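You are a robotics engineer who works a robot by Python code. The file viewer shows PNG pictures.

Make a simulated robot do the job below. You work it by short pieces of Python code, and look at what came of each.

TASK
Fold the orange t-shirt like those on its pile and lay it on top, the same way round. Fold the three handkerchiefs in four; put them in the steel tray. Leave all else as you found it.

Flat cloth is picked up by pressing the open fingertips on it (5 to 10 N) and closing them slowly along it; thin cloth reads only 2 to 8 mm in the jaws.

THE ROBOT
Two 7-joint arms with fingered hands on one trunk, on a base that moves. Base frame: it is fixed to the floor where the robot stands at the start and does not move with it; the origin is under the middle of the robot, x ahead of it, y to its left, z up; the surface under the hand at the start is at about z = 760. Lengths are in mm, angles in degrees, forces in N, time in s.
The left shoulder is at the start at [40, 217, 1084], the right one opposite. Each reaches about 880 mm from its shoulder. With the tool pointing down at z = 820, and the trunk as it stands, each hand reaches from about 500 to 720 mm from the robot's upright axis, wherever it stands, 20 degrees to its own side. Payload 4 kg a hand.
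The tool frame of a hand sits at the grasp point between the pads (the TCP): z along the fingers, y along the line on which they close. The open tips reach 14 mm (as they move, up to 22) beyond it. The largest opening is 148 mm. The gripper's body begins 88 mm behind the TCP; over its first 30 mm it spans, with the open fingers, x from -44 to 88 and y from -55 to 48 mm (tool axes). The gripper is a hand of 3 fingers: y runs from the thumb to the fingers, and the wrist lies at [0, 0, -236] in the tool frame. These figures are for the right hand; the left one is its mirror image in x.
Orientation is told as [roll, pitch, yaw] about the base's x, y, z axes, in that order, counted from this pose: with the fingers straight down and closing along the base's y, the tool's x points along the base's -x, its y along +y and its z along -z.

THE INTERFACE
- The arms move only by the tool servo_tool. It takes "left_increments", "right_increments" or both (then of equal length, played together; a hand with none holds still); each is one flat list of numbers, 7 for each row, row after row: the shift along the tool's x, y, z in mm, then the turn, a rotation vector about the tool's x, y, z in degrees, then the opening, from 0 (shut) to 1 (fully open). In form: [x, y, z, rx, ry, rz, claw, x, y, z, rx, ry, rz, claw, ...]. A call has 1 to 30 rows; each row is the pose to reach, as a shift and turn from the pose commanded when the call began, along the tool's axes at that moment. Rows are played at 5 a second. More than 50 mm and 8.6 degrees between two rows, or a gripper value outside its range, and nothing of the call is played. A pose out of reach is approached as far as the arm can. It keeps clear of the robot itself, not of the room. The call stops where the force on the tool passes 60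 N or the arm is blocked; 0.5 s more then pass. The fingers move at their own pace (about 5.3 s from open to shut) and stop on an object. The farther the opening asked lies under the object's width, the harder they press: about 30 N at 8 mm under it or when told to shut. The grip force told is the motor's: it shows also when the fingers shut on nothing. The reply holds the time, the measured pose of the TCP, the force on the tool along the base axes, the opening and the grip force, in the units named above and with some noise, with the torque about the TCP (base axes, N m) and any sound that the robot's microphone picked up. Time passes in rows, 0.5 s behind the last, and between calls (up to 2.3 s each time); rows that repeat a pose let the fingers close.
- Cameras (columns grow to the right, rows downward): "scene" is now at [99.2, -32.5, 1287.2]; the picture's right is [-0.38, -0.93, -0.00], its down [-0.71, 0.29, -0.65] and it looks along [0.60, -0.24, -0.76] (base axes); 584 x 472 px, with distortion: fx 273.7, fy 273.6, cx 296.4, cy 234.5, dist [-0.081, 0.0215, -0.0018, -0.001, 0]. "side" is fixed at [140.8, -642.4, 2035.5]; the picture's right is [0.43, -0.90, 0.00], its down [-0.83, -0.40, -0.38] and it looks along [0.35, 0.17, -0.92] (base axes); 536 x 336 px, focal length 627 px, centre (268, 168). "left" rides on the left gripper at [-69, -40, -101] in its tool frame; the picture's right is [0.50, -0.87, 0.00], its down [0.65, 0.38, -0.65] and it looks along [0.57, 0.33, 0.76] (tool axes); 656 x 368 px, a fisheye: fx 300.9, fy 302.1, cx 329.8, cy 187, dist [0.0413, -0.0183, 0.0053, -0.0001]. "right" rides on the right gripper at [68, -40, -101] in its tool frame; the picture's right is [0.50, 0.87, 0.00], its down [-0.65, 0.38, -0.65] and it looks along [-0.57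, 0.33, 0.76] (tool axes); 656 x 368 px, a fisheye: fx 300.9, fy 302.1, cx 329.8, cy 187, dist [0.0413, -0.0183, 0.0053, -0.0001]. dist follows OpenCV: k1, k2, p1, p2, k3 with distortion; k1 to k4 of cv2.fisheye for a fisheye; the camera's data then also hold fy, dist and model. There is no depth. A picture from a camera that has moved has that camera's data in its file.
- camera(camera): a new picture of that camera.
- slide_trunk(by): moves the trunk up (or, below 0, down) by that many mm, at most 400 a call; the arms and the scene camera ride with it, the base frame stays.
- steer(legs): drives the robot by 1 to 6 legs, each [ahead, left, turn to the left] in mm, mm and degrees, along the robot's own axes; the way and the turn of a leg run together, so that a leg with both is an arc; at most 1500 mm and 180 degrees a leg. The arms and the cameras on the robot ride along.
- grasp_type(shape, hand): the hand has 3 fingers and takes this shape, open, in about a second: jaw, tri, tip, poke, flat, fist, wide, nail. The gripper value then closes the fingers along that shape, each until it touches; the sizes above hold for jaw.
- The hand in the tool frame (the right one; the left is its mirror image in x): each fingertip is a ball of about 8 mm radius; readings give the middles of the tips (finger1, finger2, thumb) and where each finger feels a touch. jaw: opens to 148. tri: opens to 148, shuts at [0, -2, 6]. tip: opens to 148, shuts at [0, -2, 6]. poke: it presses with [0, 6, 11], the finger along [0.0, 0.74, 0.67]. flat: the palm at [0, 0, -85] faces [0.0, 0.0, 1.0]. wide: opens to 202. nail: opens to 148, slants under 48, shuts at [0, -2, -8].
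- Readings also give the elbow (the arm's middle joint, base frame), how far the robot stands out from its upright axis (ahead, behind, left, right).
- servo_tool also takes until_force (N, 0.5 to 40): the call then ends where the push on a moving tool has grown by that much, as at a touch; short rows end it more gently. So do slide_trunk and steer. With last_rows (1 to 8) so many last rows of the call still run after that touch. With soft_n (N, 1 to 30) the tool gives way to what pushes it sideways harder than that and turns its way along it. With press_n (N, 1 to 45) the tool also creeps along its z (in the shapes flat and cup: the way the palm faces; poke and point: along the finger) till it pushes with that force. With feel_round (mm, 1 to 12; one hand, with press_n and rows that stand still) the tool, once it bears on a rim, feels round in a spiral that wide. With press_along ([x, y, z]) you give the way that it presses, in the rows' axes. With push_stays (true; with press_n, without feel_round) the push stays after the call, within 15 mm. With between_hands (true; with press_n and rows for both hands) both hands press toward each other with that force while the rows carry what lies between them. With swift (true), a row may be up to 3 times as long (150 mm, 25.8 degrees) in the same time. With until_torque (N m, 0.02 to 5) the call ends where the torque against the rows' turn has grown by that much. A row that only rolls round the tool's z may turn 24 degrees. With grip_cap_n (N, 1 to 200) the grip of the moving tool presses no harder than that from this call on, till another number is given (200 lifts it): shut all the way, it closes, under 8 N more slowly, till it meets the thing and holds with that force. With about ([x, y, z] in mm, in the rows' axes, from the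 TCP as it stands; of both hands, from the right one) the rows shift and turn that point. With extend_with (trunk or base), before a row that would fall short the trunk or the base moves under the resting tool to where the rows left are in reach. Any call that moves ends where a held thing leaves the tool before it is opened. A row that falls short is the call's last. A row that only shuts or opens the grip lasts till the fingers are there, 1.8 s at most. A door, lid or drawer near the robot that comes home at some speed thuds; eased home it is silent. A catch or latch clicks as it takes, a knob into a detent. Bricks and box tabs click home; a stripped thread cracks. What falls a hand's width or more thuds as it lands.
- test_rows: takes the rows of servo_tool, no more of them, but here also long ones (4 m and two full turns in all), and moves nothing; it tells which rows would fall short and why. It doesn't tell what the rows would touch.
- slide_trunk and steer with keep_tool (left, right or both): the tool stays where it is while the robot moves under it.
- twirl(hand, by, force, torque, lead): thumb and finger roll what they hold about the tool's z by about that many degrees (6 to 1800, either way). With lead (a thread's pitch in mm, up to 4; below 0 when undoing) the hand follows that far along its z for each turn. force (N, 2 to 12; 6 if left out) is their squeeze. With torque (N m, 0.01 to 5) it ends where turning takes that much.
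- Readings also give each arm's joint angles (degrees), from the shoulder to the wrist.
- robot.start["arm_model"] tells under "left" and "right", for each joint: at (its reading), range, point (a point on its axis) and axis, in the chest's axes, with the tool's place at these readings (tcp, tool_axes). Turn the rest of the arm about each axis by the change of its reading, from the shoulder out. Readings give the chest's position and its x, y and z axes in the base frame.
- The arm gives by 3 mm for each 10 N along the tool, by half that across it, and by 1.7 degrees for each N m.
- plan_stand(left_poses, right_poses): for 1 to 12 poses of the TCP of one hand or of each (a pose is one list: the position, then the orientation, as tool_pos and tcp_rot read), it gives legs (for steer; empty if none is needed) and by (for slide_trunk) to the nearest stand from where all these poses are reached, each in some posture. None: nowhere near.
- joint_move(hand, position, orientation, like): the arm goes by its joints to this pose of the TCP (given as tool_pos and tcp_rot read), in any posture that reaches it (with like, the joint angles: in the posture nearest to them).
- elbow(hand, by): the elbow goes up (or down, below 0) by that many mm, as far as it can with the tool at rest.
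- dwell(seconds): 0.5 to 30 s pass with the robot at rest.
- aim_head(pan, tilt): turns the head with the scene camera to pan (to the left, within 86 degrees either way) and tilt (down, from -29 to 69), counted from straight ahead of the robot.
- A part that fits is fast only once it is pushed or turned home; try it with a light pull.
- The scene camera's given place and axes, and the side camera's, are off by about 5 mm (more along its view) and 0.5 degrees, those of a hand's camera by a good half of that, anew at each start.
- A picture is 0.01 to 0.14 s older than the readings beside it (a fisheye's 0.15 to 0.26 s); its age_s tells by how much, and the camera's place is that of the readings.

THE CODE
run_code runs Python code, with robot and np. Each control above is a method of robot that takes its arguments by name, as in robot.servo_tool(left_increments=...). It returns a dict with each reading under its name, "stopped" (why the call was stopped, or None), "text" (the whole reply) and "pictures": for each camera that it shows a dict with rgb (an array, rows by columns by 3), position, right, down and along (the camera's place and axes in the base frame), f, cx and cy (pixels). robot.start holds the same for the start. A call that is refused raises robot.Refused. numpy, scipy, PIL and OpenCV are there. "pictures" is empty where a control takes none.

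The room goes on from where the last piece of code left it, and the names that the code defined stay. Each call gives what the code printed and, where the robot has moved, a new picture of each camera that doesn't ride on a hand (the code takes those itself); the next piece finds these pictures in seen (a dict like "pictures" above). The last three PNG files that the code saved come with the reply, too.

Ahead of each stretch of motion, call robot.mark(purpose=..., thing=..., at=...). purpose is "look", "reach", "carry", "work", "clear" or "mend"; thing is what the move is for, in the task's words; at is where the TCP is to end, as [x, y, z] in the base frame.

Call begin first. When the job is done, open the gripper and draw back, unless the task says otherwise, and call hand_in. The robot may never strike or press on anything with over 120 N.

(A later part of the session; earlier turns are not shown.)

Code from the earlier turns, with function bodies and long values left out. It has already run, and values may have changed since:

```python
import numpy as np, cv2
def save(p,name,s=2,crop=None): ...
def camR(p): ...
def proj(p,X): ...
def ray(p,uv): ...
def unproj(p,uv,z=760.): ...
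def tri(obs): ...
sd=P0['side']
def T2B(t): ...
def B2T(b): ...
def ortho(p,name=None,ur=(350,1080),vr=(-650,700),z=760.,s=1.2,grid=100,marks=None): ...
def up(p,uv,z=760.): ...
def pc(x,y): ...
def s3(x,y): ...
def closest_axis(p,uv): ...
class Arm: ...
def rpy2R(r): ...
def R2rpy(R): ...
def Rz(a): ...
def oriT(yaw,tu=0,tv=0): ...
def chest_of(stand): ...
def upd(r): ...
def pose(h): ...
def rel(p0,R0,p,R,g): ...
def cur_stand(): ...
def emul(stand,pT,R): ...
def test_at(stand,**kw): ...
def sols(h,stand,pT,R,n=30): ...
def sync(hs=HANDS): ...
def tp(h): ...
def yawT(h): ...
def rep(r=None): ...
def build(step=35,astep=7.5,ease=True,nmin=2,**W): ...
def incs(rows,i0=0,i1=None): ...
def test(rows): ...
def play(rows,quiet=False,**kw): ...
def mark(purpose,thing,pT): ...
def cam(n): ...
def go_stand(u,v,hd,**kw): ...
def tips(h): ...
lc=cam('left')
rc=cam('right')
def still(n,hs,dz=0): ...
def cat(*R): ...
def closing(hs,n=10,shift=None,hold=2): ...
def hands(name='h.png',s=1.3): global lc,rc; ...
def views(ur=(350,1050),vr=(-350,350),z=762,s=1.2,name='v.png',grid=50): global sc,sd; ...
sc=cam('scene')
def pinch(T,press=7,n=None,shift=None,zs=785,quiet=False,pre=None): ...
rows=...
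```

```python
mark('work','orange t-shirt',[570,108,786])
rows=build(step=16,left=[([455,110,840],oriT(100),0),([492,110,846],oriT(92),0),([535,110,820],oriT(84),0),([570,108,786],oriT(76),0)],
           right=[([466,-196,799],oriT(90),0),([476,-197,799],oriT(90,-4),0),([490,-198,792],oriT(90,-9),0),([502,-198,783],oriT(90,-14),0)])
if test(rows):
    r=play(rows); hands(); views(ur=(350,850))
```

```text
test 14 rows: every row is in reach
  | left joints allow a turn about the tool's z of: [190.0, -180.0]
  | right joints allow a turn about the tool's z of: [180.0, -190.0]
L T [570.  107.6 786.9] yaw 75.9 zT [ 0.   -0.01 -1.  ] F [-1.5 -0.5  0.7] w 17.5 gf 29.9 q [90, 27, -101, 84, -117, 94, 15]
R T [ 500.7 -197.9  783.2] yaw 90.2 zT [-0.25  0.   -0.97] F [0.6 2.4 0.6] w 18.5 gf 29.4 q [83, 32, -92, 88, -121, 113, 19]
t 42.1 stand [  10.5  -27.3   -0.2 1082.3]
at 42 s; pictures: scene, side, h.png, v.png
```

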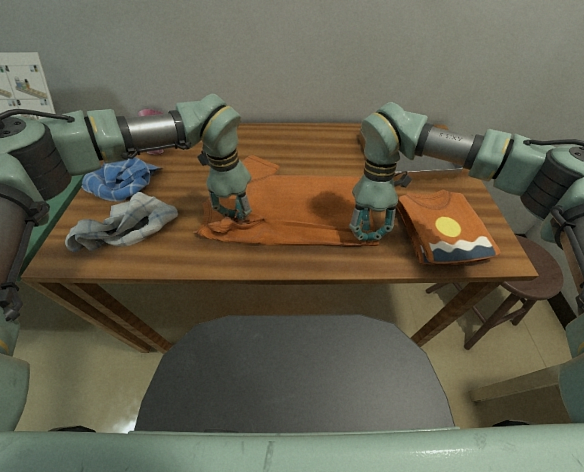

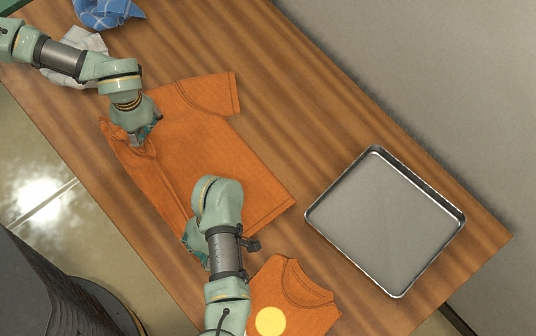

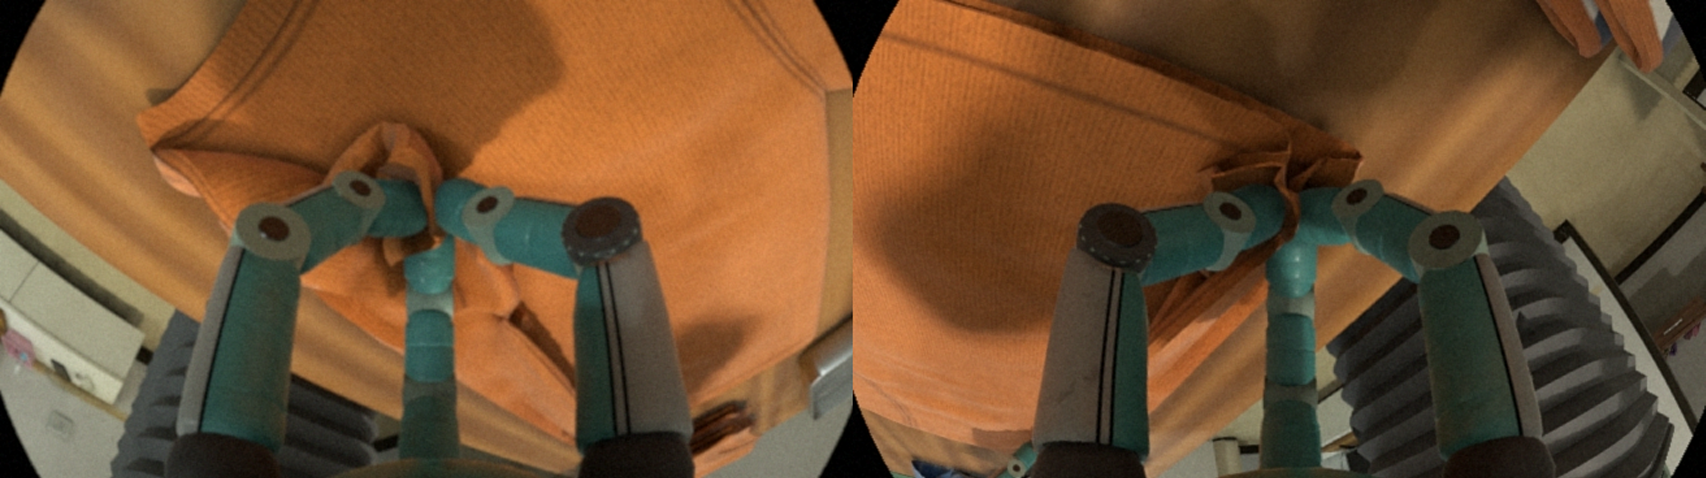

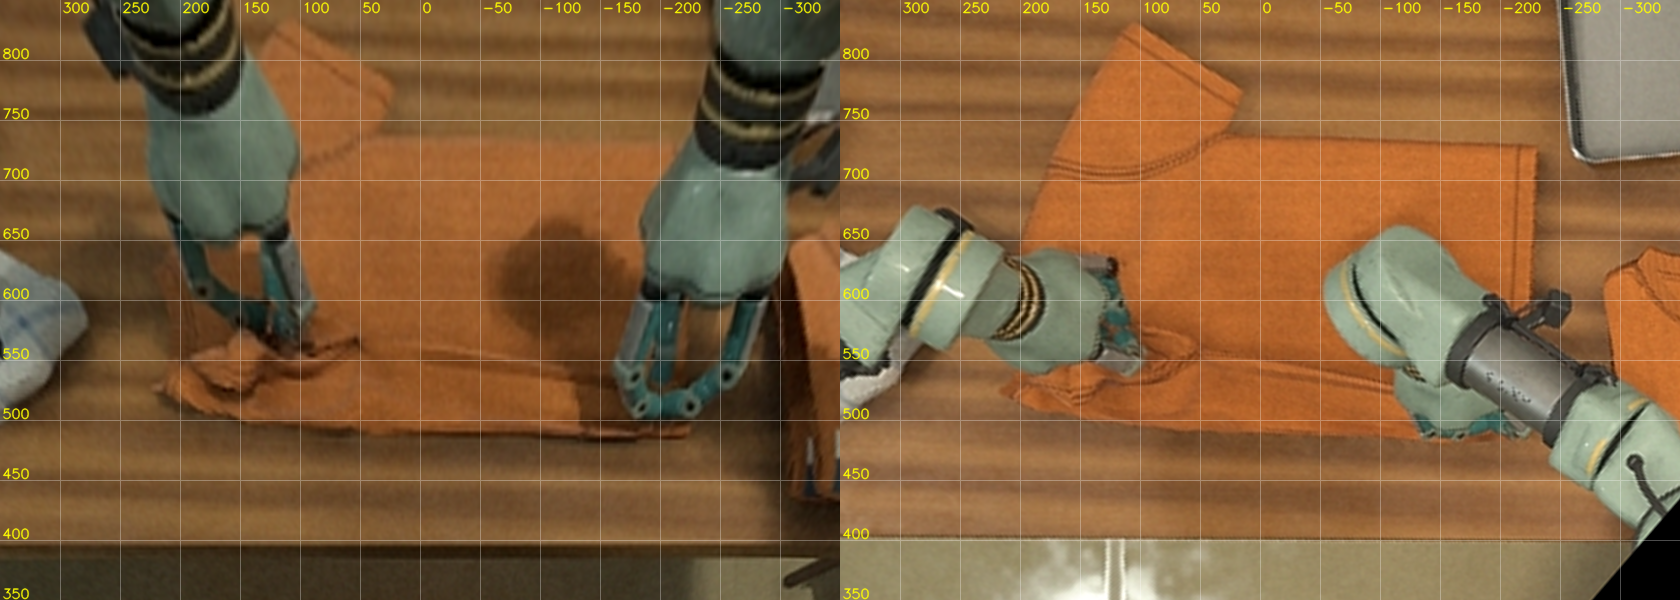

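```python
mark('clear','orange t-shirt',[600,110,850])
rows=build(step=22,left=[([575,108,789],oriT(76),0.2),([582,108,812],oriT(80),0.24),([610,110,852],oriT(95),0.24)],
           right=[([506,-198,786],oriT(90,-12),0.2),([512,-198,810],oriT(85,-6),0.24),([540,-204,850],oriT(65,0),0.24)])
r=play(rows); hands(); views(ur=(400,900))
for st in [(135,-27,0,1082),(135,-55,0,1082),(130,-40,-6,1082)]:
    r=test_at(st,left=[((800,97,830),oriT(103)),((800,97,772),oriT(103)),((665,100,900),oriT(90)),((530,100,785),oriT(77))],right=[((708,-210,830),oriT(45)),((708,-210,772),oriT(45)),((650,-210,830),oriT(90)),((600,-210,785),oriT(120))])
    print(st,r['text'].split('\n')[0:2])
```

```text
| left joints allow a turn about the tool's z of: [190.0, -170.0]
  | right joints allow a turn about the tool's z of: [150.0, -230.0]
L T [610.1 109.7 852.9] yaw 94.7 zT [ 0.   -0.01 -1.  ] F [-1.2  0.5  0.2] w 36.6 gf 0.0 q [96, 23, -100, 72, -114, 102, 22]
R T [ 539.3 -204.3  849.2] yaw 64.9 zT [-0.01 -0.   -1.  ] F [0.4 0.2 0. ] w 34.9 gf 0.0 q [88, 34, -86, 94, -129, 114, 47]
t 44.9 stand [  10.5  -27.3   -0.2 1082.3]
(135, -27, 0, 1082) ['every row is in reach', 'left fingertips at the last pose, as now bent (base frame): [[414.0, -47.0, 778.0], [388.0, -83.0, 778.0], [432.0, -88.0, 778.0]]']
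(135, -55, 0, 1082) ['every row is in reach', 'left fingertips at the last pose, as now bent (base frame): [[425.0, -22.0, 778.0], [399.0, -57.0, 778.0], [443.0, -63.0, 778.0]]']
(130, -40, -6, 1082) ['every row is in reach', 'left fingertips at the last pose, as now bent (base frame): [[422.0, 7.0, 778.0], [400.0, -31.0, 778.0], [445.0, -32.0, 778.0]]']
at 45 s; pictures: scene, side, h.png, v.png
```

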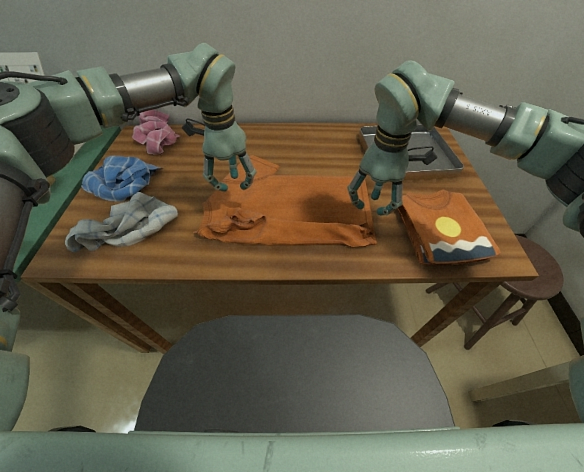

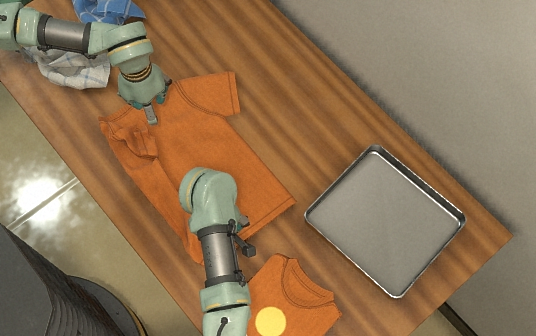

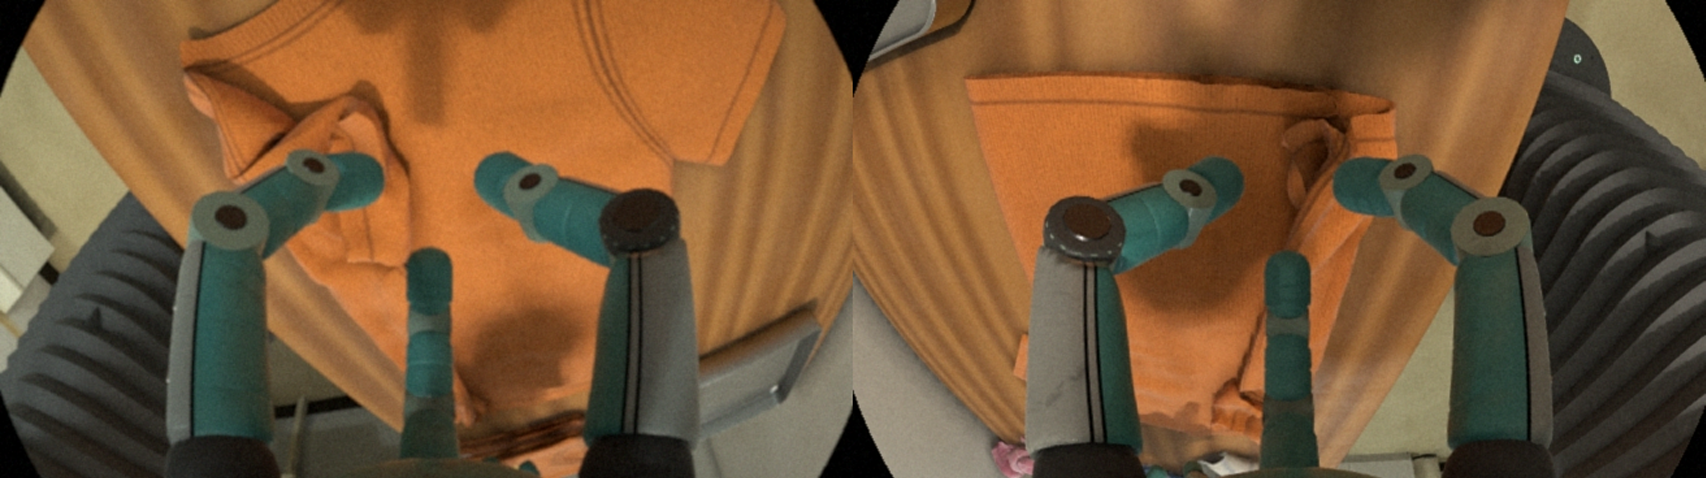

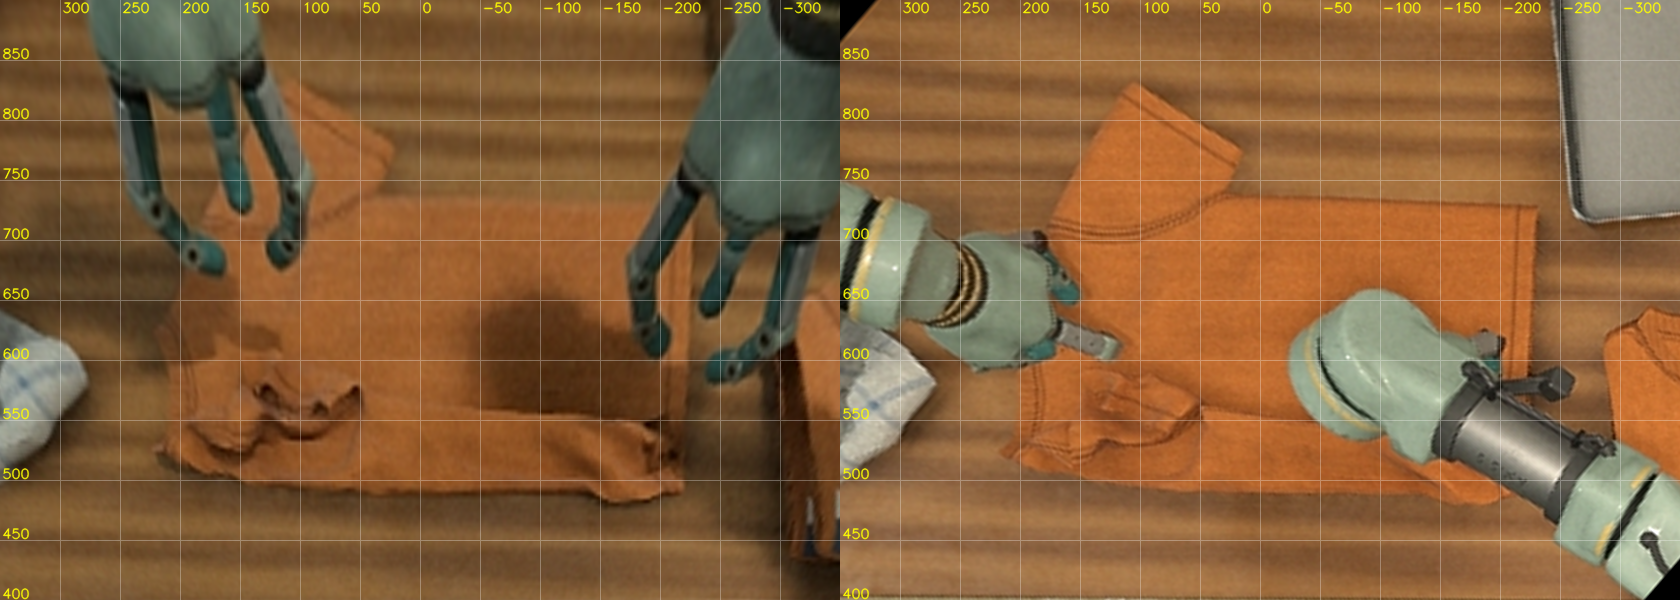

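```python
save(lc,'a.png',4,(120,10,400,280))
save(np.hstack([ortho(sc,None,(480,660),(0,240),772,3.5,50),ortho(sd,None,(480,660),(0,240),772,3.5,50)]),'b.png',1)
save(rc,'c.png',4,(280,30,470,260))
```

```text
at 45 s; pictures: a.png, b.png, c.png
```

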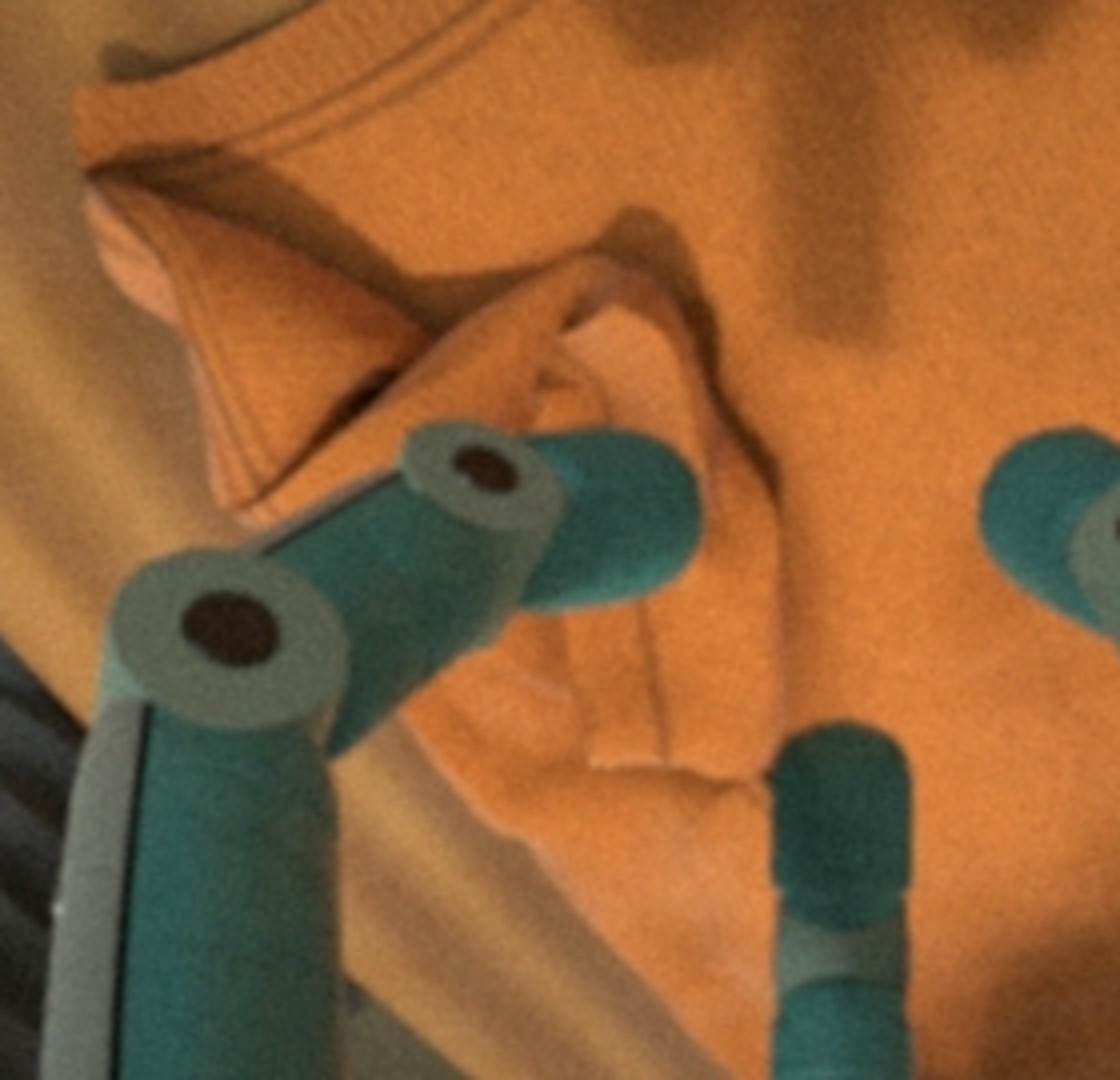

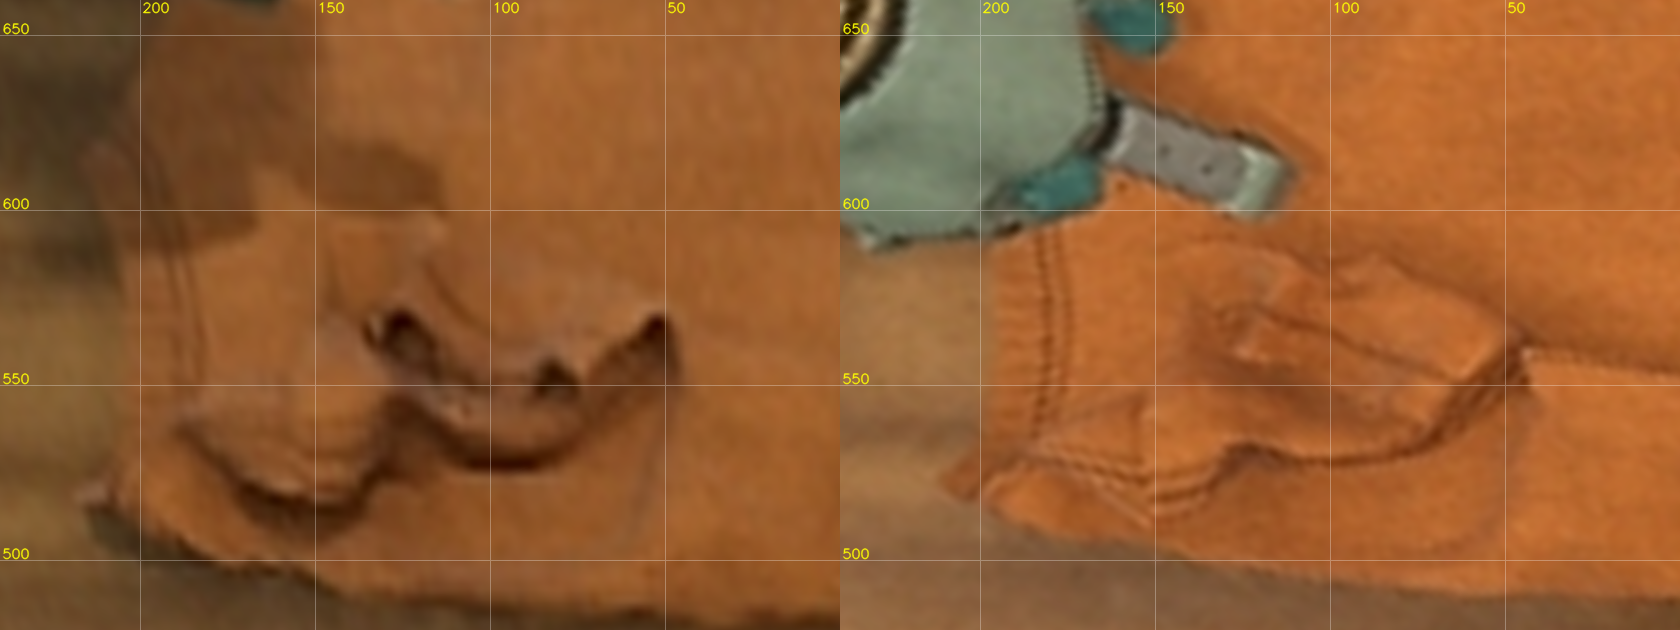

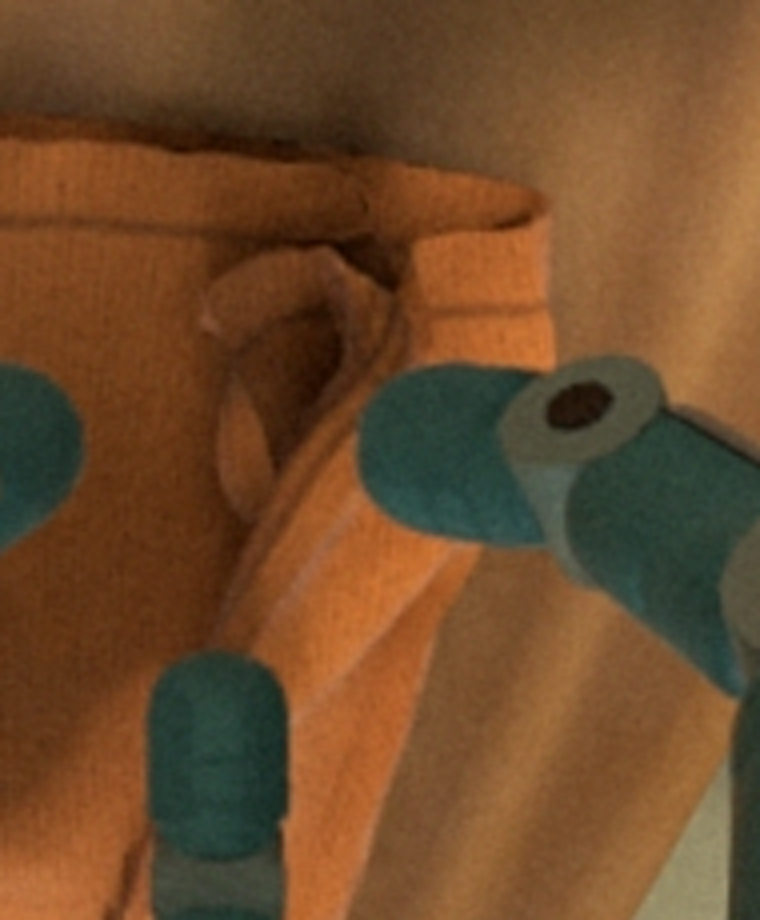

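```python
def o2p(p,u,v,z): return proj(p,T2B([u,v,z]))
for n,o in [('top',[(lc,(261,94)),(sd,o2p(sd,560,127,772))]),('top2',[(lc,(261,94)),(sc,o2p(sc,570,124,772))]),('low',[(lc,(267.5,201)),(sd,o2p(sd,541,68,772)),(sc,o2p(sc,548,72,772))]),('armpit',[(lc,(309,206)),(sd,o2p(sd,562,46,772)),(sc,o2p(sc,572,50,772))]),('sh',[(lc,(179,139)),(sd,o2p(sd,511,152,772)),(sc,o2p(sc,515,150,772))])]:
    X,r=tri(o); print(n,B2T(X).round(),r)
ortho(lc,'a.png',(480,660),(20,240),775,4.5,25)
```

```text
top [564. 129. 764.] [3.0, 3.0]
top2 [570. 127. 770.] [2.9, 2.9]
low [536.  63. 790.] [3.0, 4.8, 5.9]
armpit [559.  43. 788.] [2.5, 3.5, 5.2]
sh [506. 141. 789.] [5.2, 3.2, 5.5]
at 45 s; pictures: a.png
```

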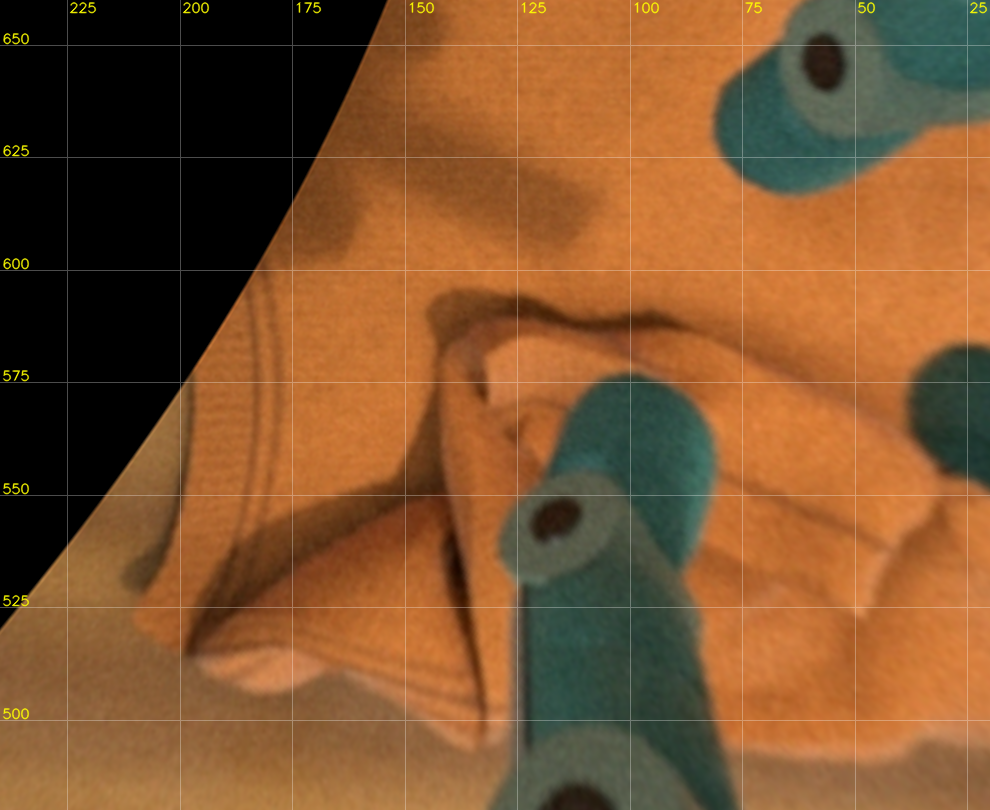

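```python
mark('mend','orange t-shirt',[553,105,786])
rows=build(step=22,left=[([553,105,814],oriT(68),0.15)])
r=play(rows); lc_old=lc; lc=cam('left')
save(lc,'a.png',3,(130,0,530,330))
ortho(lc,'b.png',(490,630),(30,190),782,5,25,marks=tips('left'))
```

```text
| left joints allow a turn about the tool's z of: [180.0, -190.0]
L T [553.1 105.  814. ] yaw 68.0 zT [ 0. -0. -1.] F [0.3 0.3 0.4] w 23.4 gf 0.0 q [94, 28, -102, 90, -116, 95, 11]
R T [ 539.4 -204.6  849.8] yaw 65.0 zT [-0.01 -0.   -1.  ] F [0.4 0.3 0.2] w 34.9 gf 0.1 q [88, 34, -86, 94, -129, 114, 47]
t 46.7 stand [  10.5  -27.3   -0.2 1082.3]
at 47 s; pictures: scene, side, a.png, b.png
```

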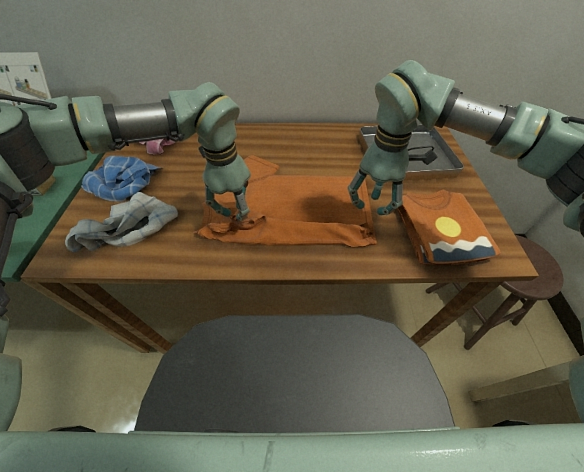

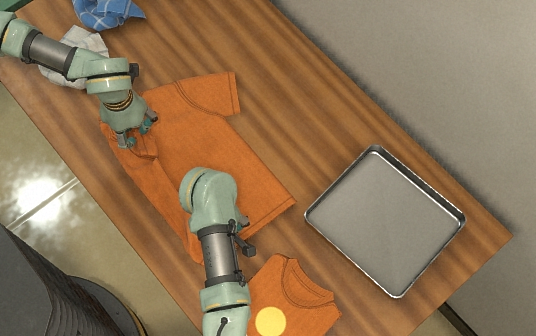

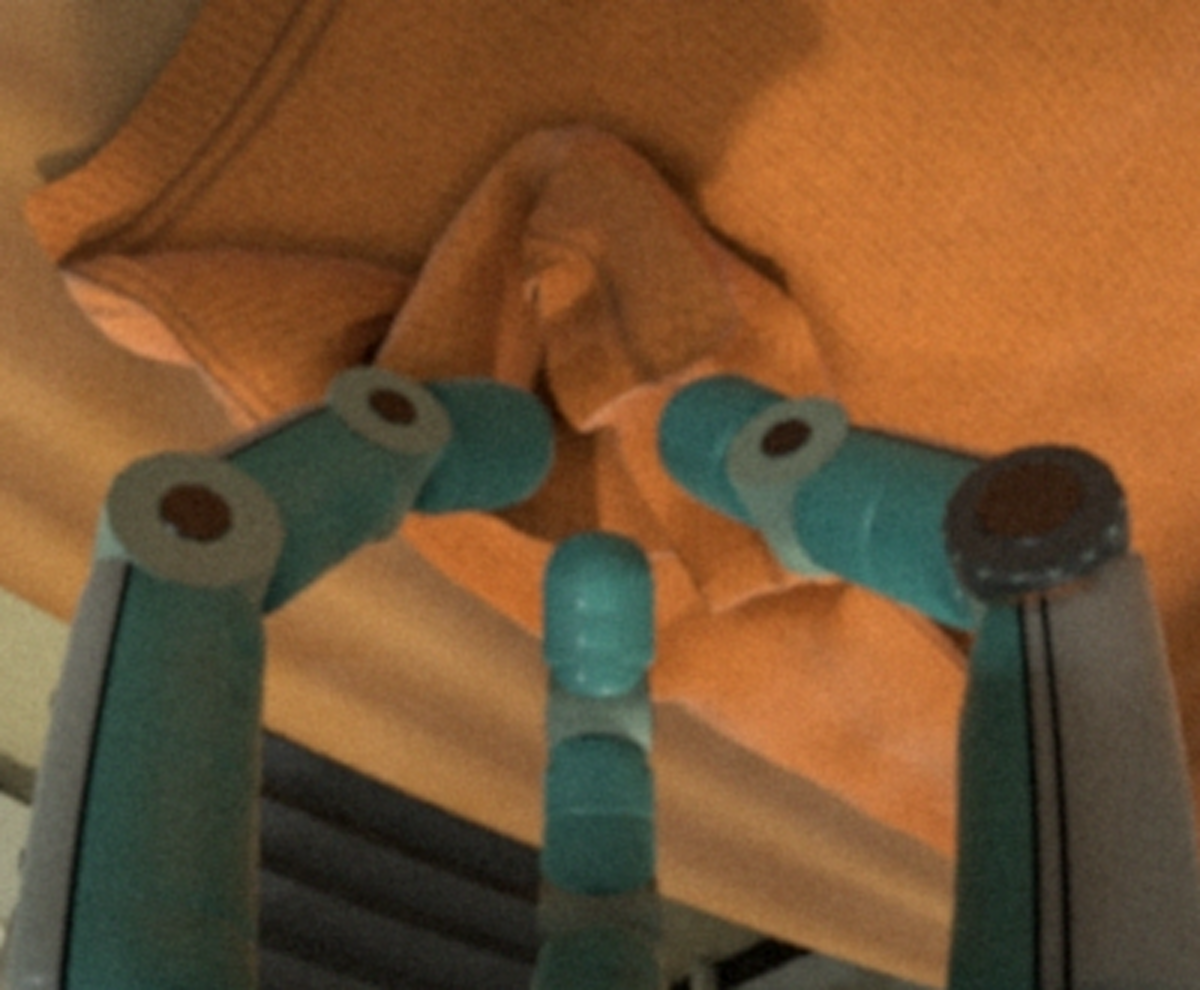

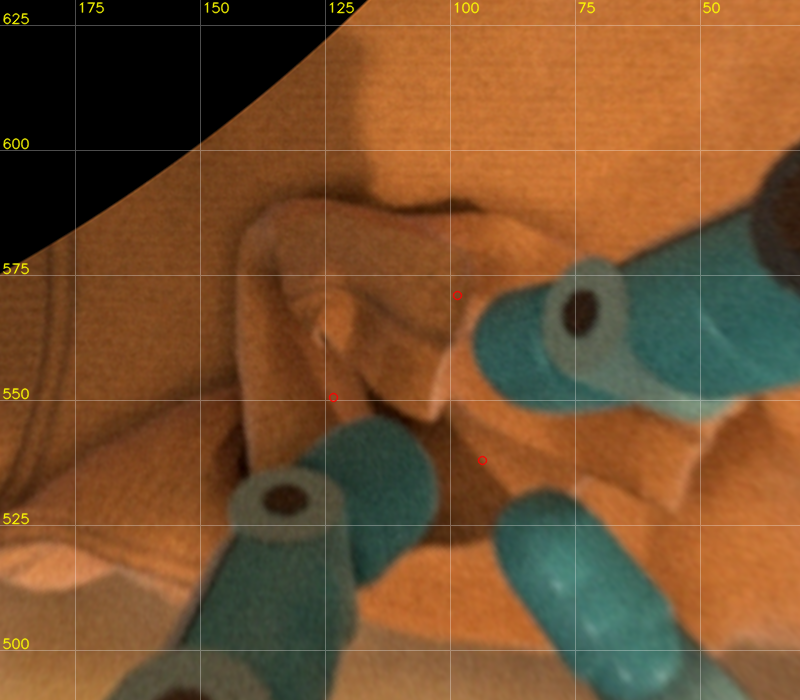

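```python
r=play(build(step=12,left=[([550,106,785],oriT(68),0.15)]),quiet=True)
r=play(closing(['left'],4,hold=1)); l1=cam('left')
mark('mend','orange t-shirt',[600,108,805])
r=play(build(step=14,left=[([560,107,805],oriT(68),0),([600,108,806],oriT(68),0)])); lc=cam('left')
save(np.hstack([l1['rgb'],lc['rgb']]),'h.png',1.3); views(ur=(450,700),vr=(-50,280),s=2.4)
```

```text
| left_mean force: [-0.46, 0.24, 0.41]
  | right_mean force: [0.56, 0.12, 0.1]
  | left joints allow a turn about the tool's z of: [180.0, -190.0]
L T [550.3 105.8 785.2] yaw 68.1 zT [ 0. -0. -1.] F [-0.3  0.1  0.3] w 17.4 gf 30.2 q [91, 28, -102, 90, -117, 93, 12]
R T [ 539.4 -204.6  849.8] yaw 65.0 zT [-0.01 -0.   -1.  ] F [0.4 0.5 0.1] w 34.9 gf 0.1 q [88, 34, -86, 94, -129, 114, 47]
t 49.6 stand [  10.5  -27.3   -0.2 1082.3]
  | left joints allow a turn about the tool's z of: [170.0, -190.0]
L T [600.  108.1 806.5] yaw 68.1 zT [ 0. -0. -1.] F [-1.1 -0.2  0.1] w 17.4 gf 30.8 q [93, 24, -102, 76, -113, 95, 1]
R T [ 539.4 -204.6  849.8] yaw 65.0 zT [-0.01 -0.   -1.  ] F [0.3 0.5 0.1] w 34.9 gf 0.1 q [88, 34, -86, 94, -129, 114, 47]
t 51.5 stand [  10.5  -27.3   -0.2 1082.3]
at 51 s; pictures: scene, side, h.png, v.png
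```

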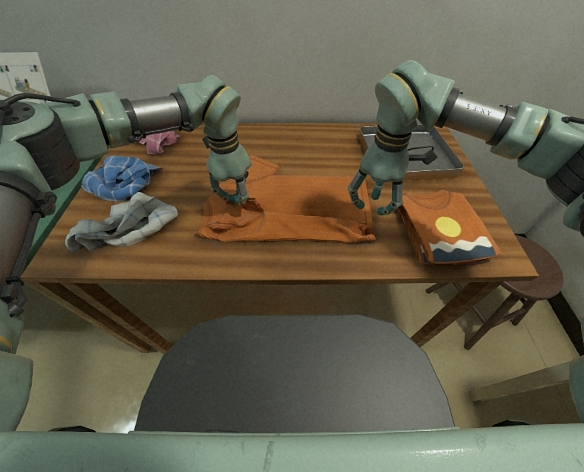

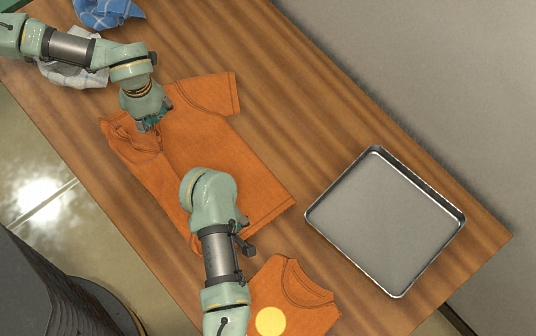

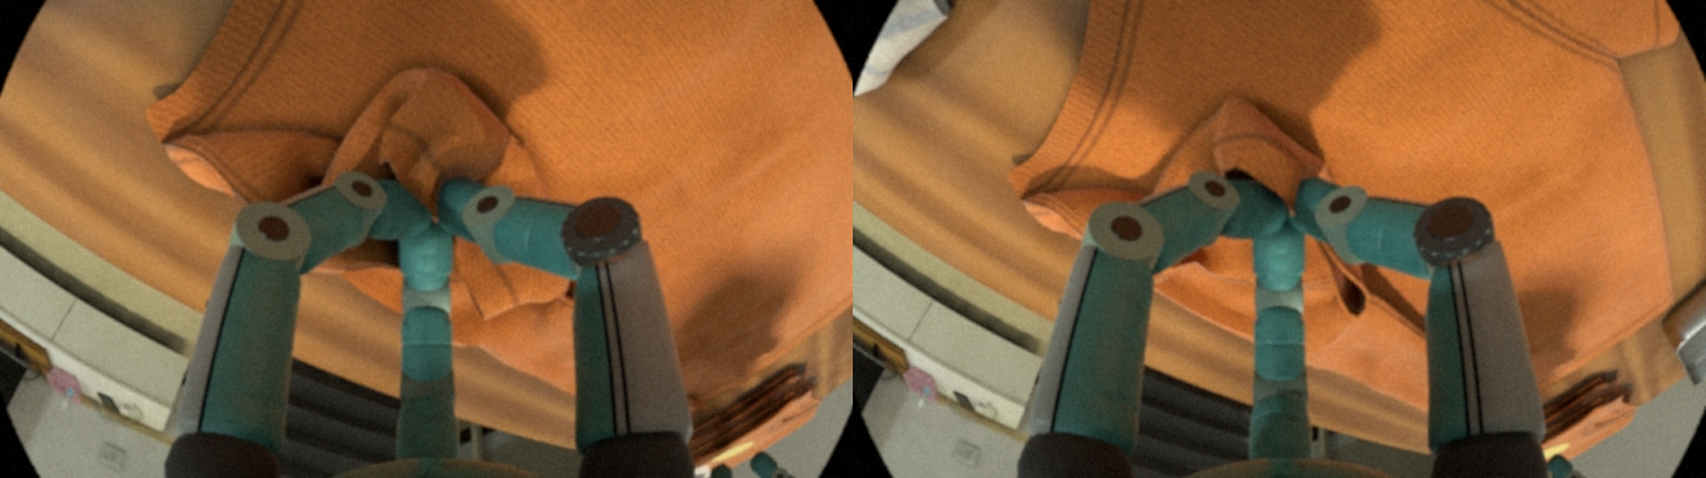

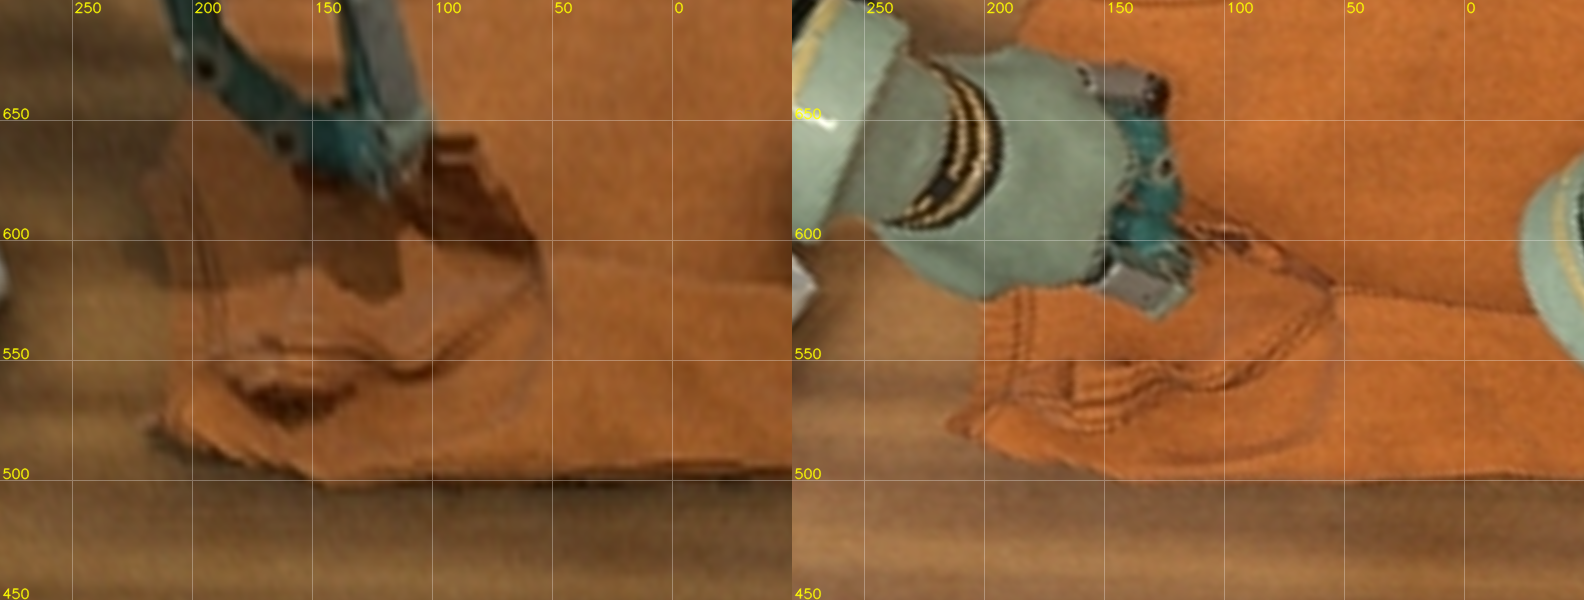

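```python
rc=cam('right')
save(rc,'c.png',4,(280,30,470,260))
save(np.hstack([ortho(sc,None,(470,610),(-260,-100),772,4,25),ortho(rc,None,(470,610),(-260,-100),772,4,25)]),'b.png',1)
```

```text
at 51 s; pictures: c.png, b.png
```

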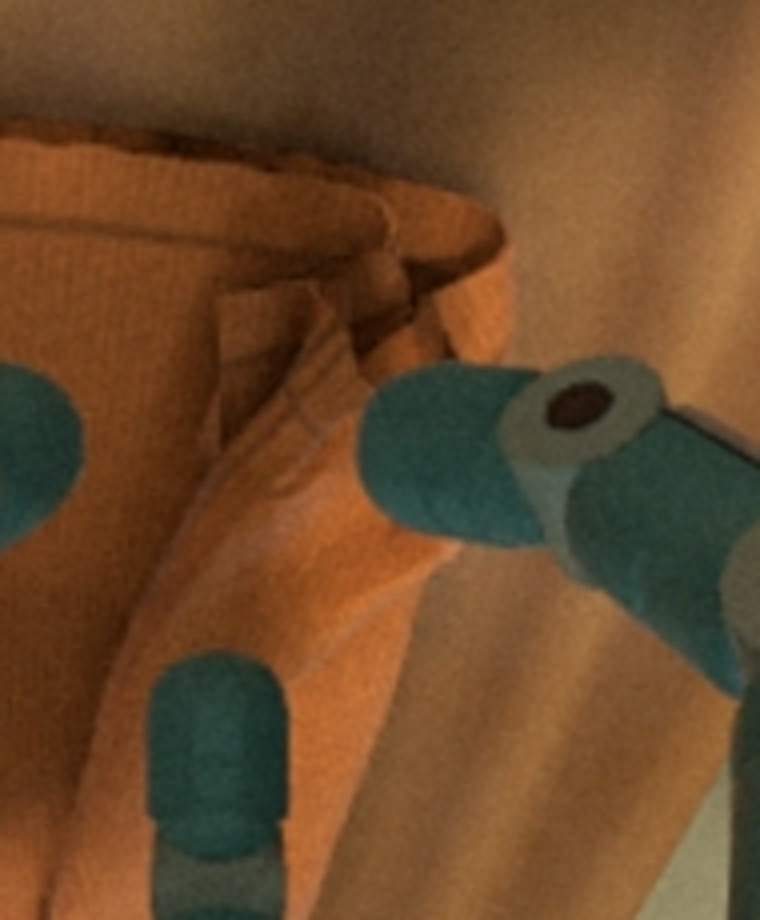

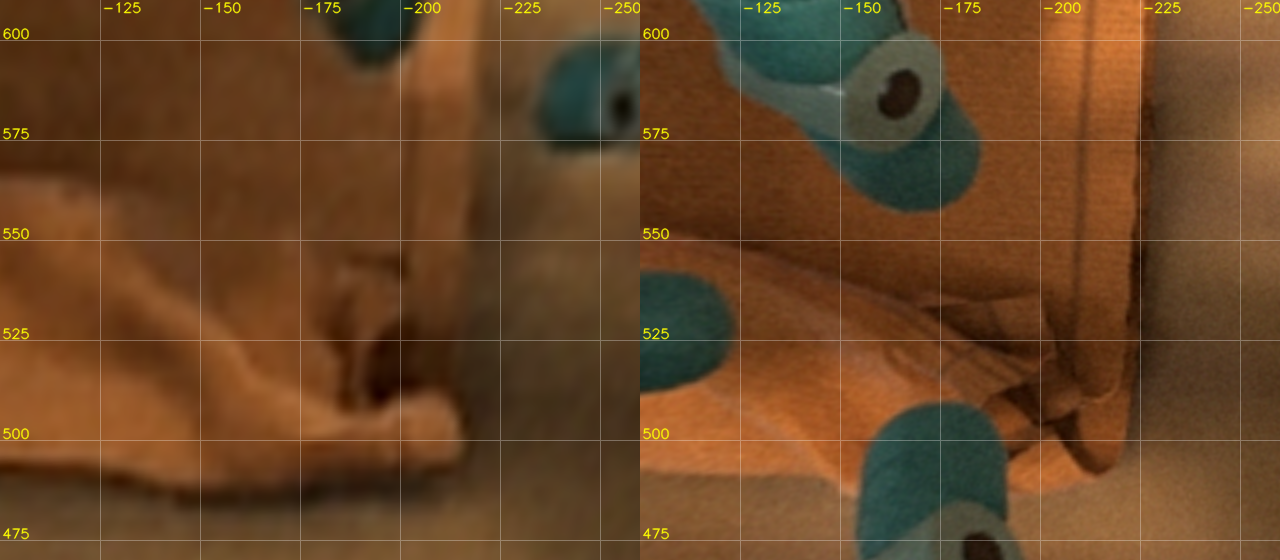

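```python
mark('mend','orange t-shirt',[598,76,786])
rowsA=build(step=20,left=[([560,86,848],oriT(75),0),([508,79,898],oriT(88),0),([466,79,876],oriT(98),0)])
if test(rowsA):
    r=play(rowsA); hands(); views(ur=(400,850))
```

```text
test 12 rows: every row is in reach
  | left joints allow a turn about the tool's z of: [230.0, -150.0]
L T [465.4  78.9 876.4] yaw 97.8 zT [ 0.  0. -1.] F [0.3 0.7 1. ] w 17.4 gf 29.6 q [98, 31, -95, 111, -117, 105, 55]
R T [ 539.4 -204.6  849.8] yaw 65.0 zT [-0.01 -0.   -1.  ] F [0.5 0.4 0.2] w 34.9 gf 0.1 q [88, 34, -86, 94, -129, 114, 47]
t 54.3 stand [  10.5  -27.3   -0.2 1082.3]
at 56 s; pictures: scene, side, h.png, v.png
```

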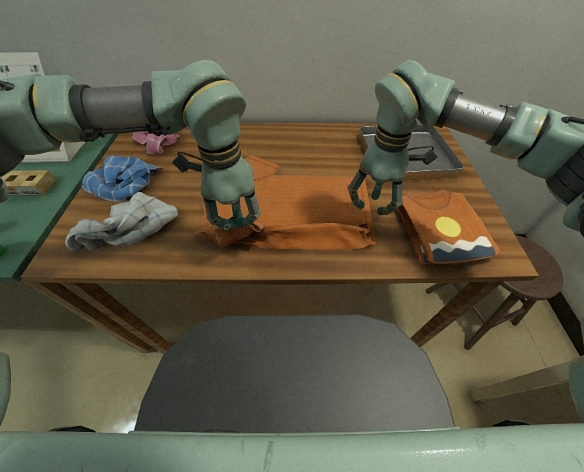

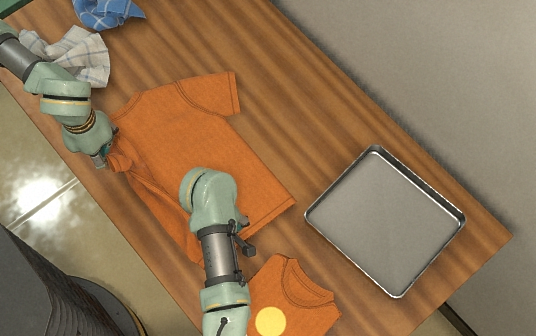

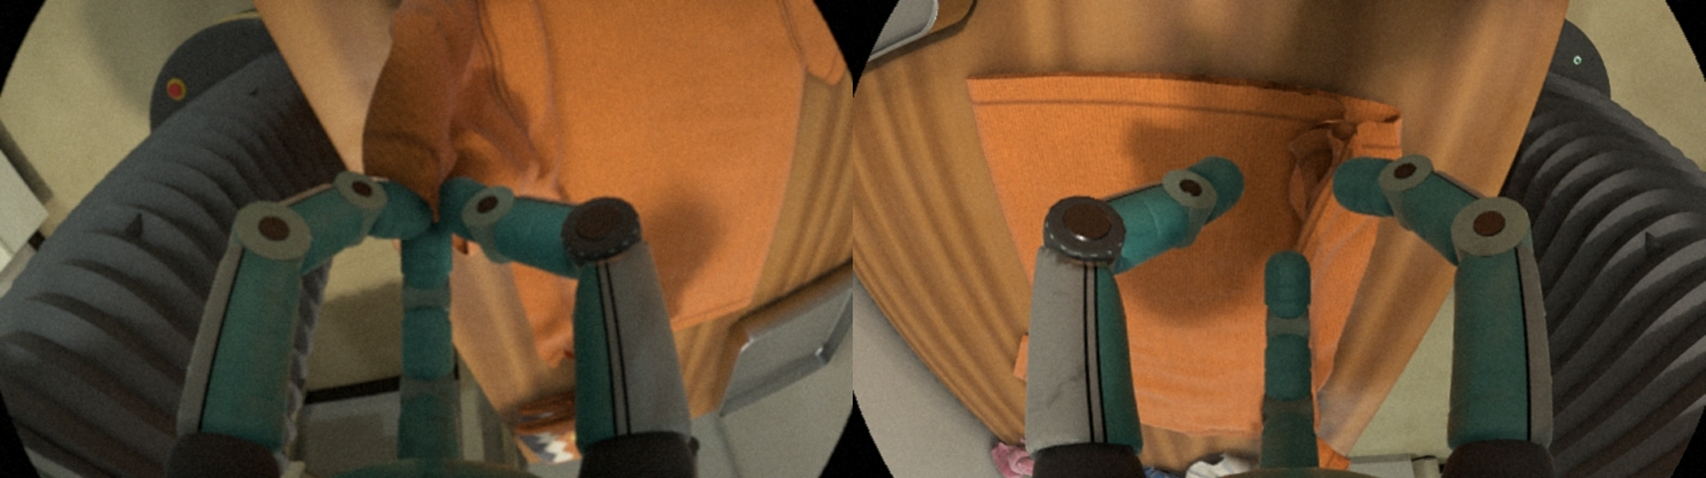

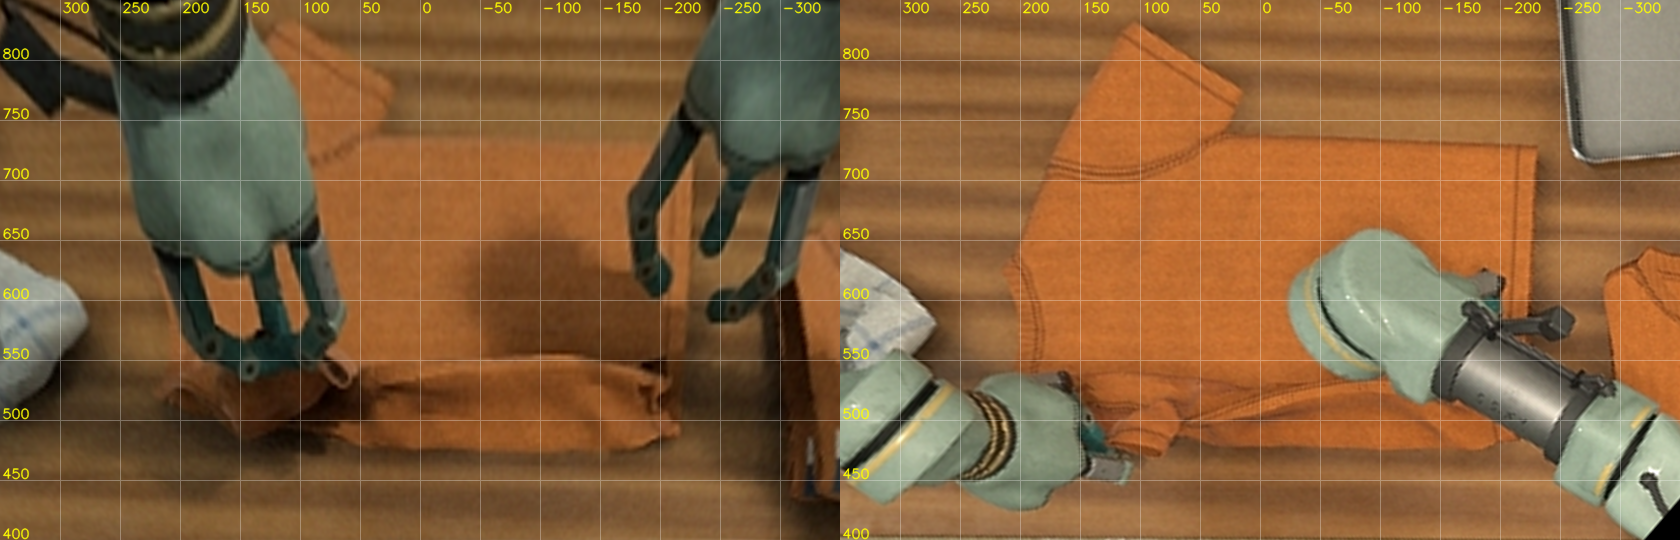

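```python
mark('work','orange t-shirt',[598,76,786])
rowsA=build(step=20,left=[([492,79,884],oriT(92),0),([546,77,836],oriT(78),0),([598,76,787],oriT(64),0)])
r=play(rowsA,quiet=True); l1=cam('left')
mark('clear','orange t-shirt',[650,100,845])
r=play(build(step=22,left=[([604,76,790],oriT(64),0.15),([618,80,812],oriT(72),0.2),([650,110,845],oriT(95),0.22)]))
lc=cam('left'); save(np.hstack([l1['rgb'],lc['rgb']]),'h.png',1.3); views(ur=(400,900))
```

```text
| left joints allow a turn about the tool's z of: [180.0, -180.0]
L T [650.6 109.2 846. ] yaw 94.6 zT [ 0.   -0.01 -1.  ] F [-1.  -0.5  0. ] w 31.3 gf 0.1 q [95, 16, -102, 56, -111, 101, 12]
R T [ 539.4 -204.8  849.8] yaw 65.0 zT [-0.01 -0.   -1.  ] F [ 0.4  0.5 -0.1] w 34.9 gf 0.1 q [88, 34, -86, 94, -129, 114, 47]
t 62.2 stand [  10.5  -27.3   -0.2 1082.3]
at 62 s; pictures: scene, side, h.png, v.png
```

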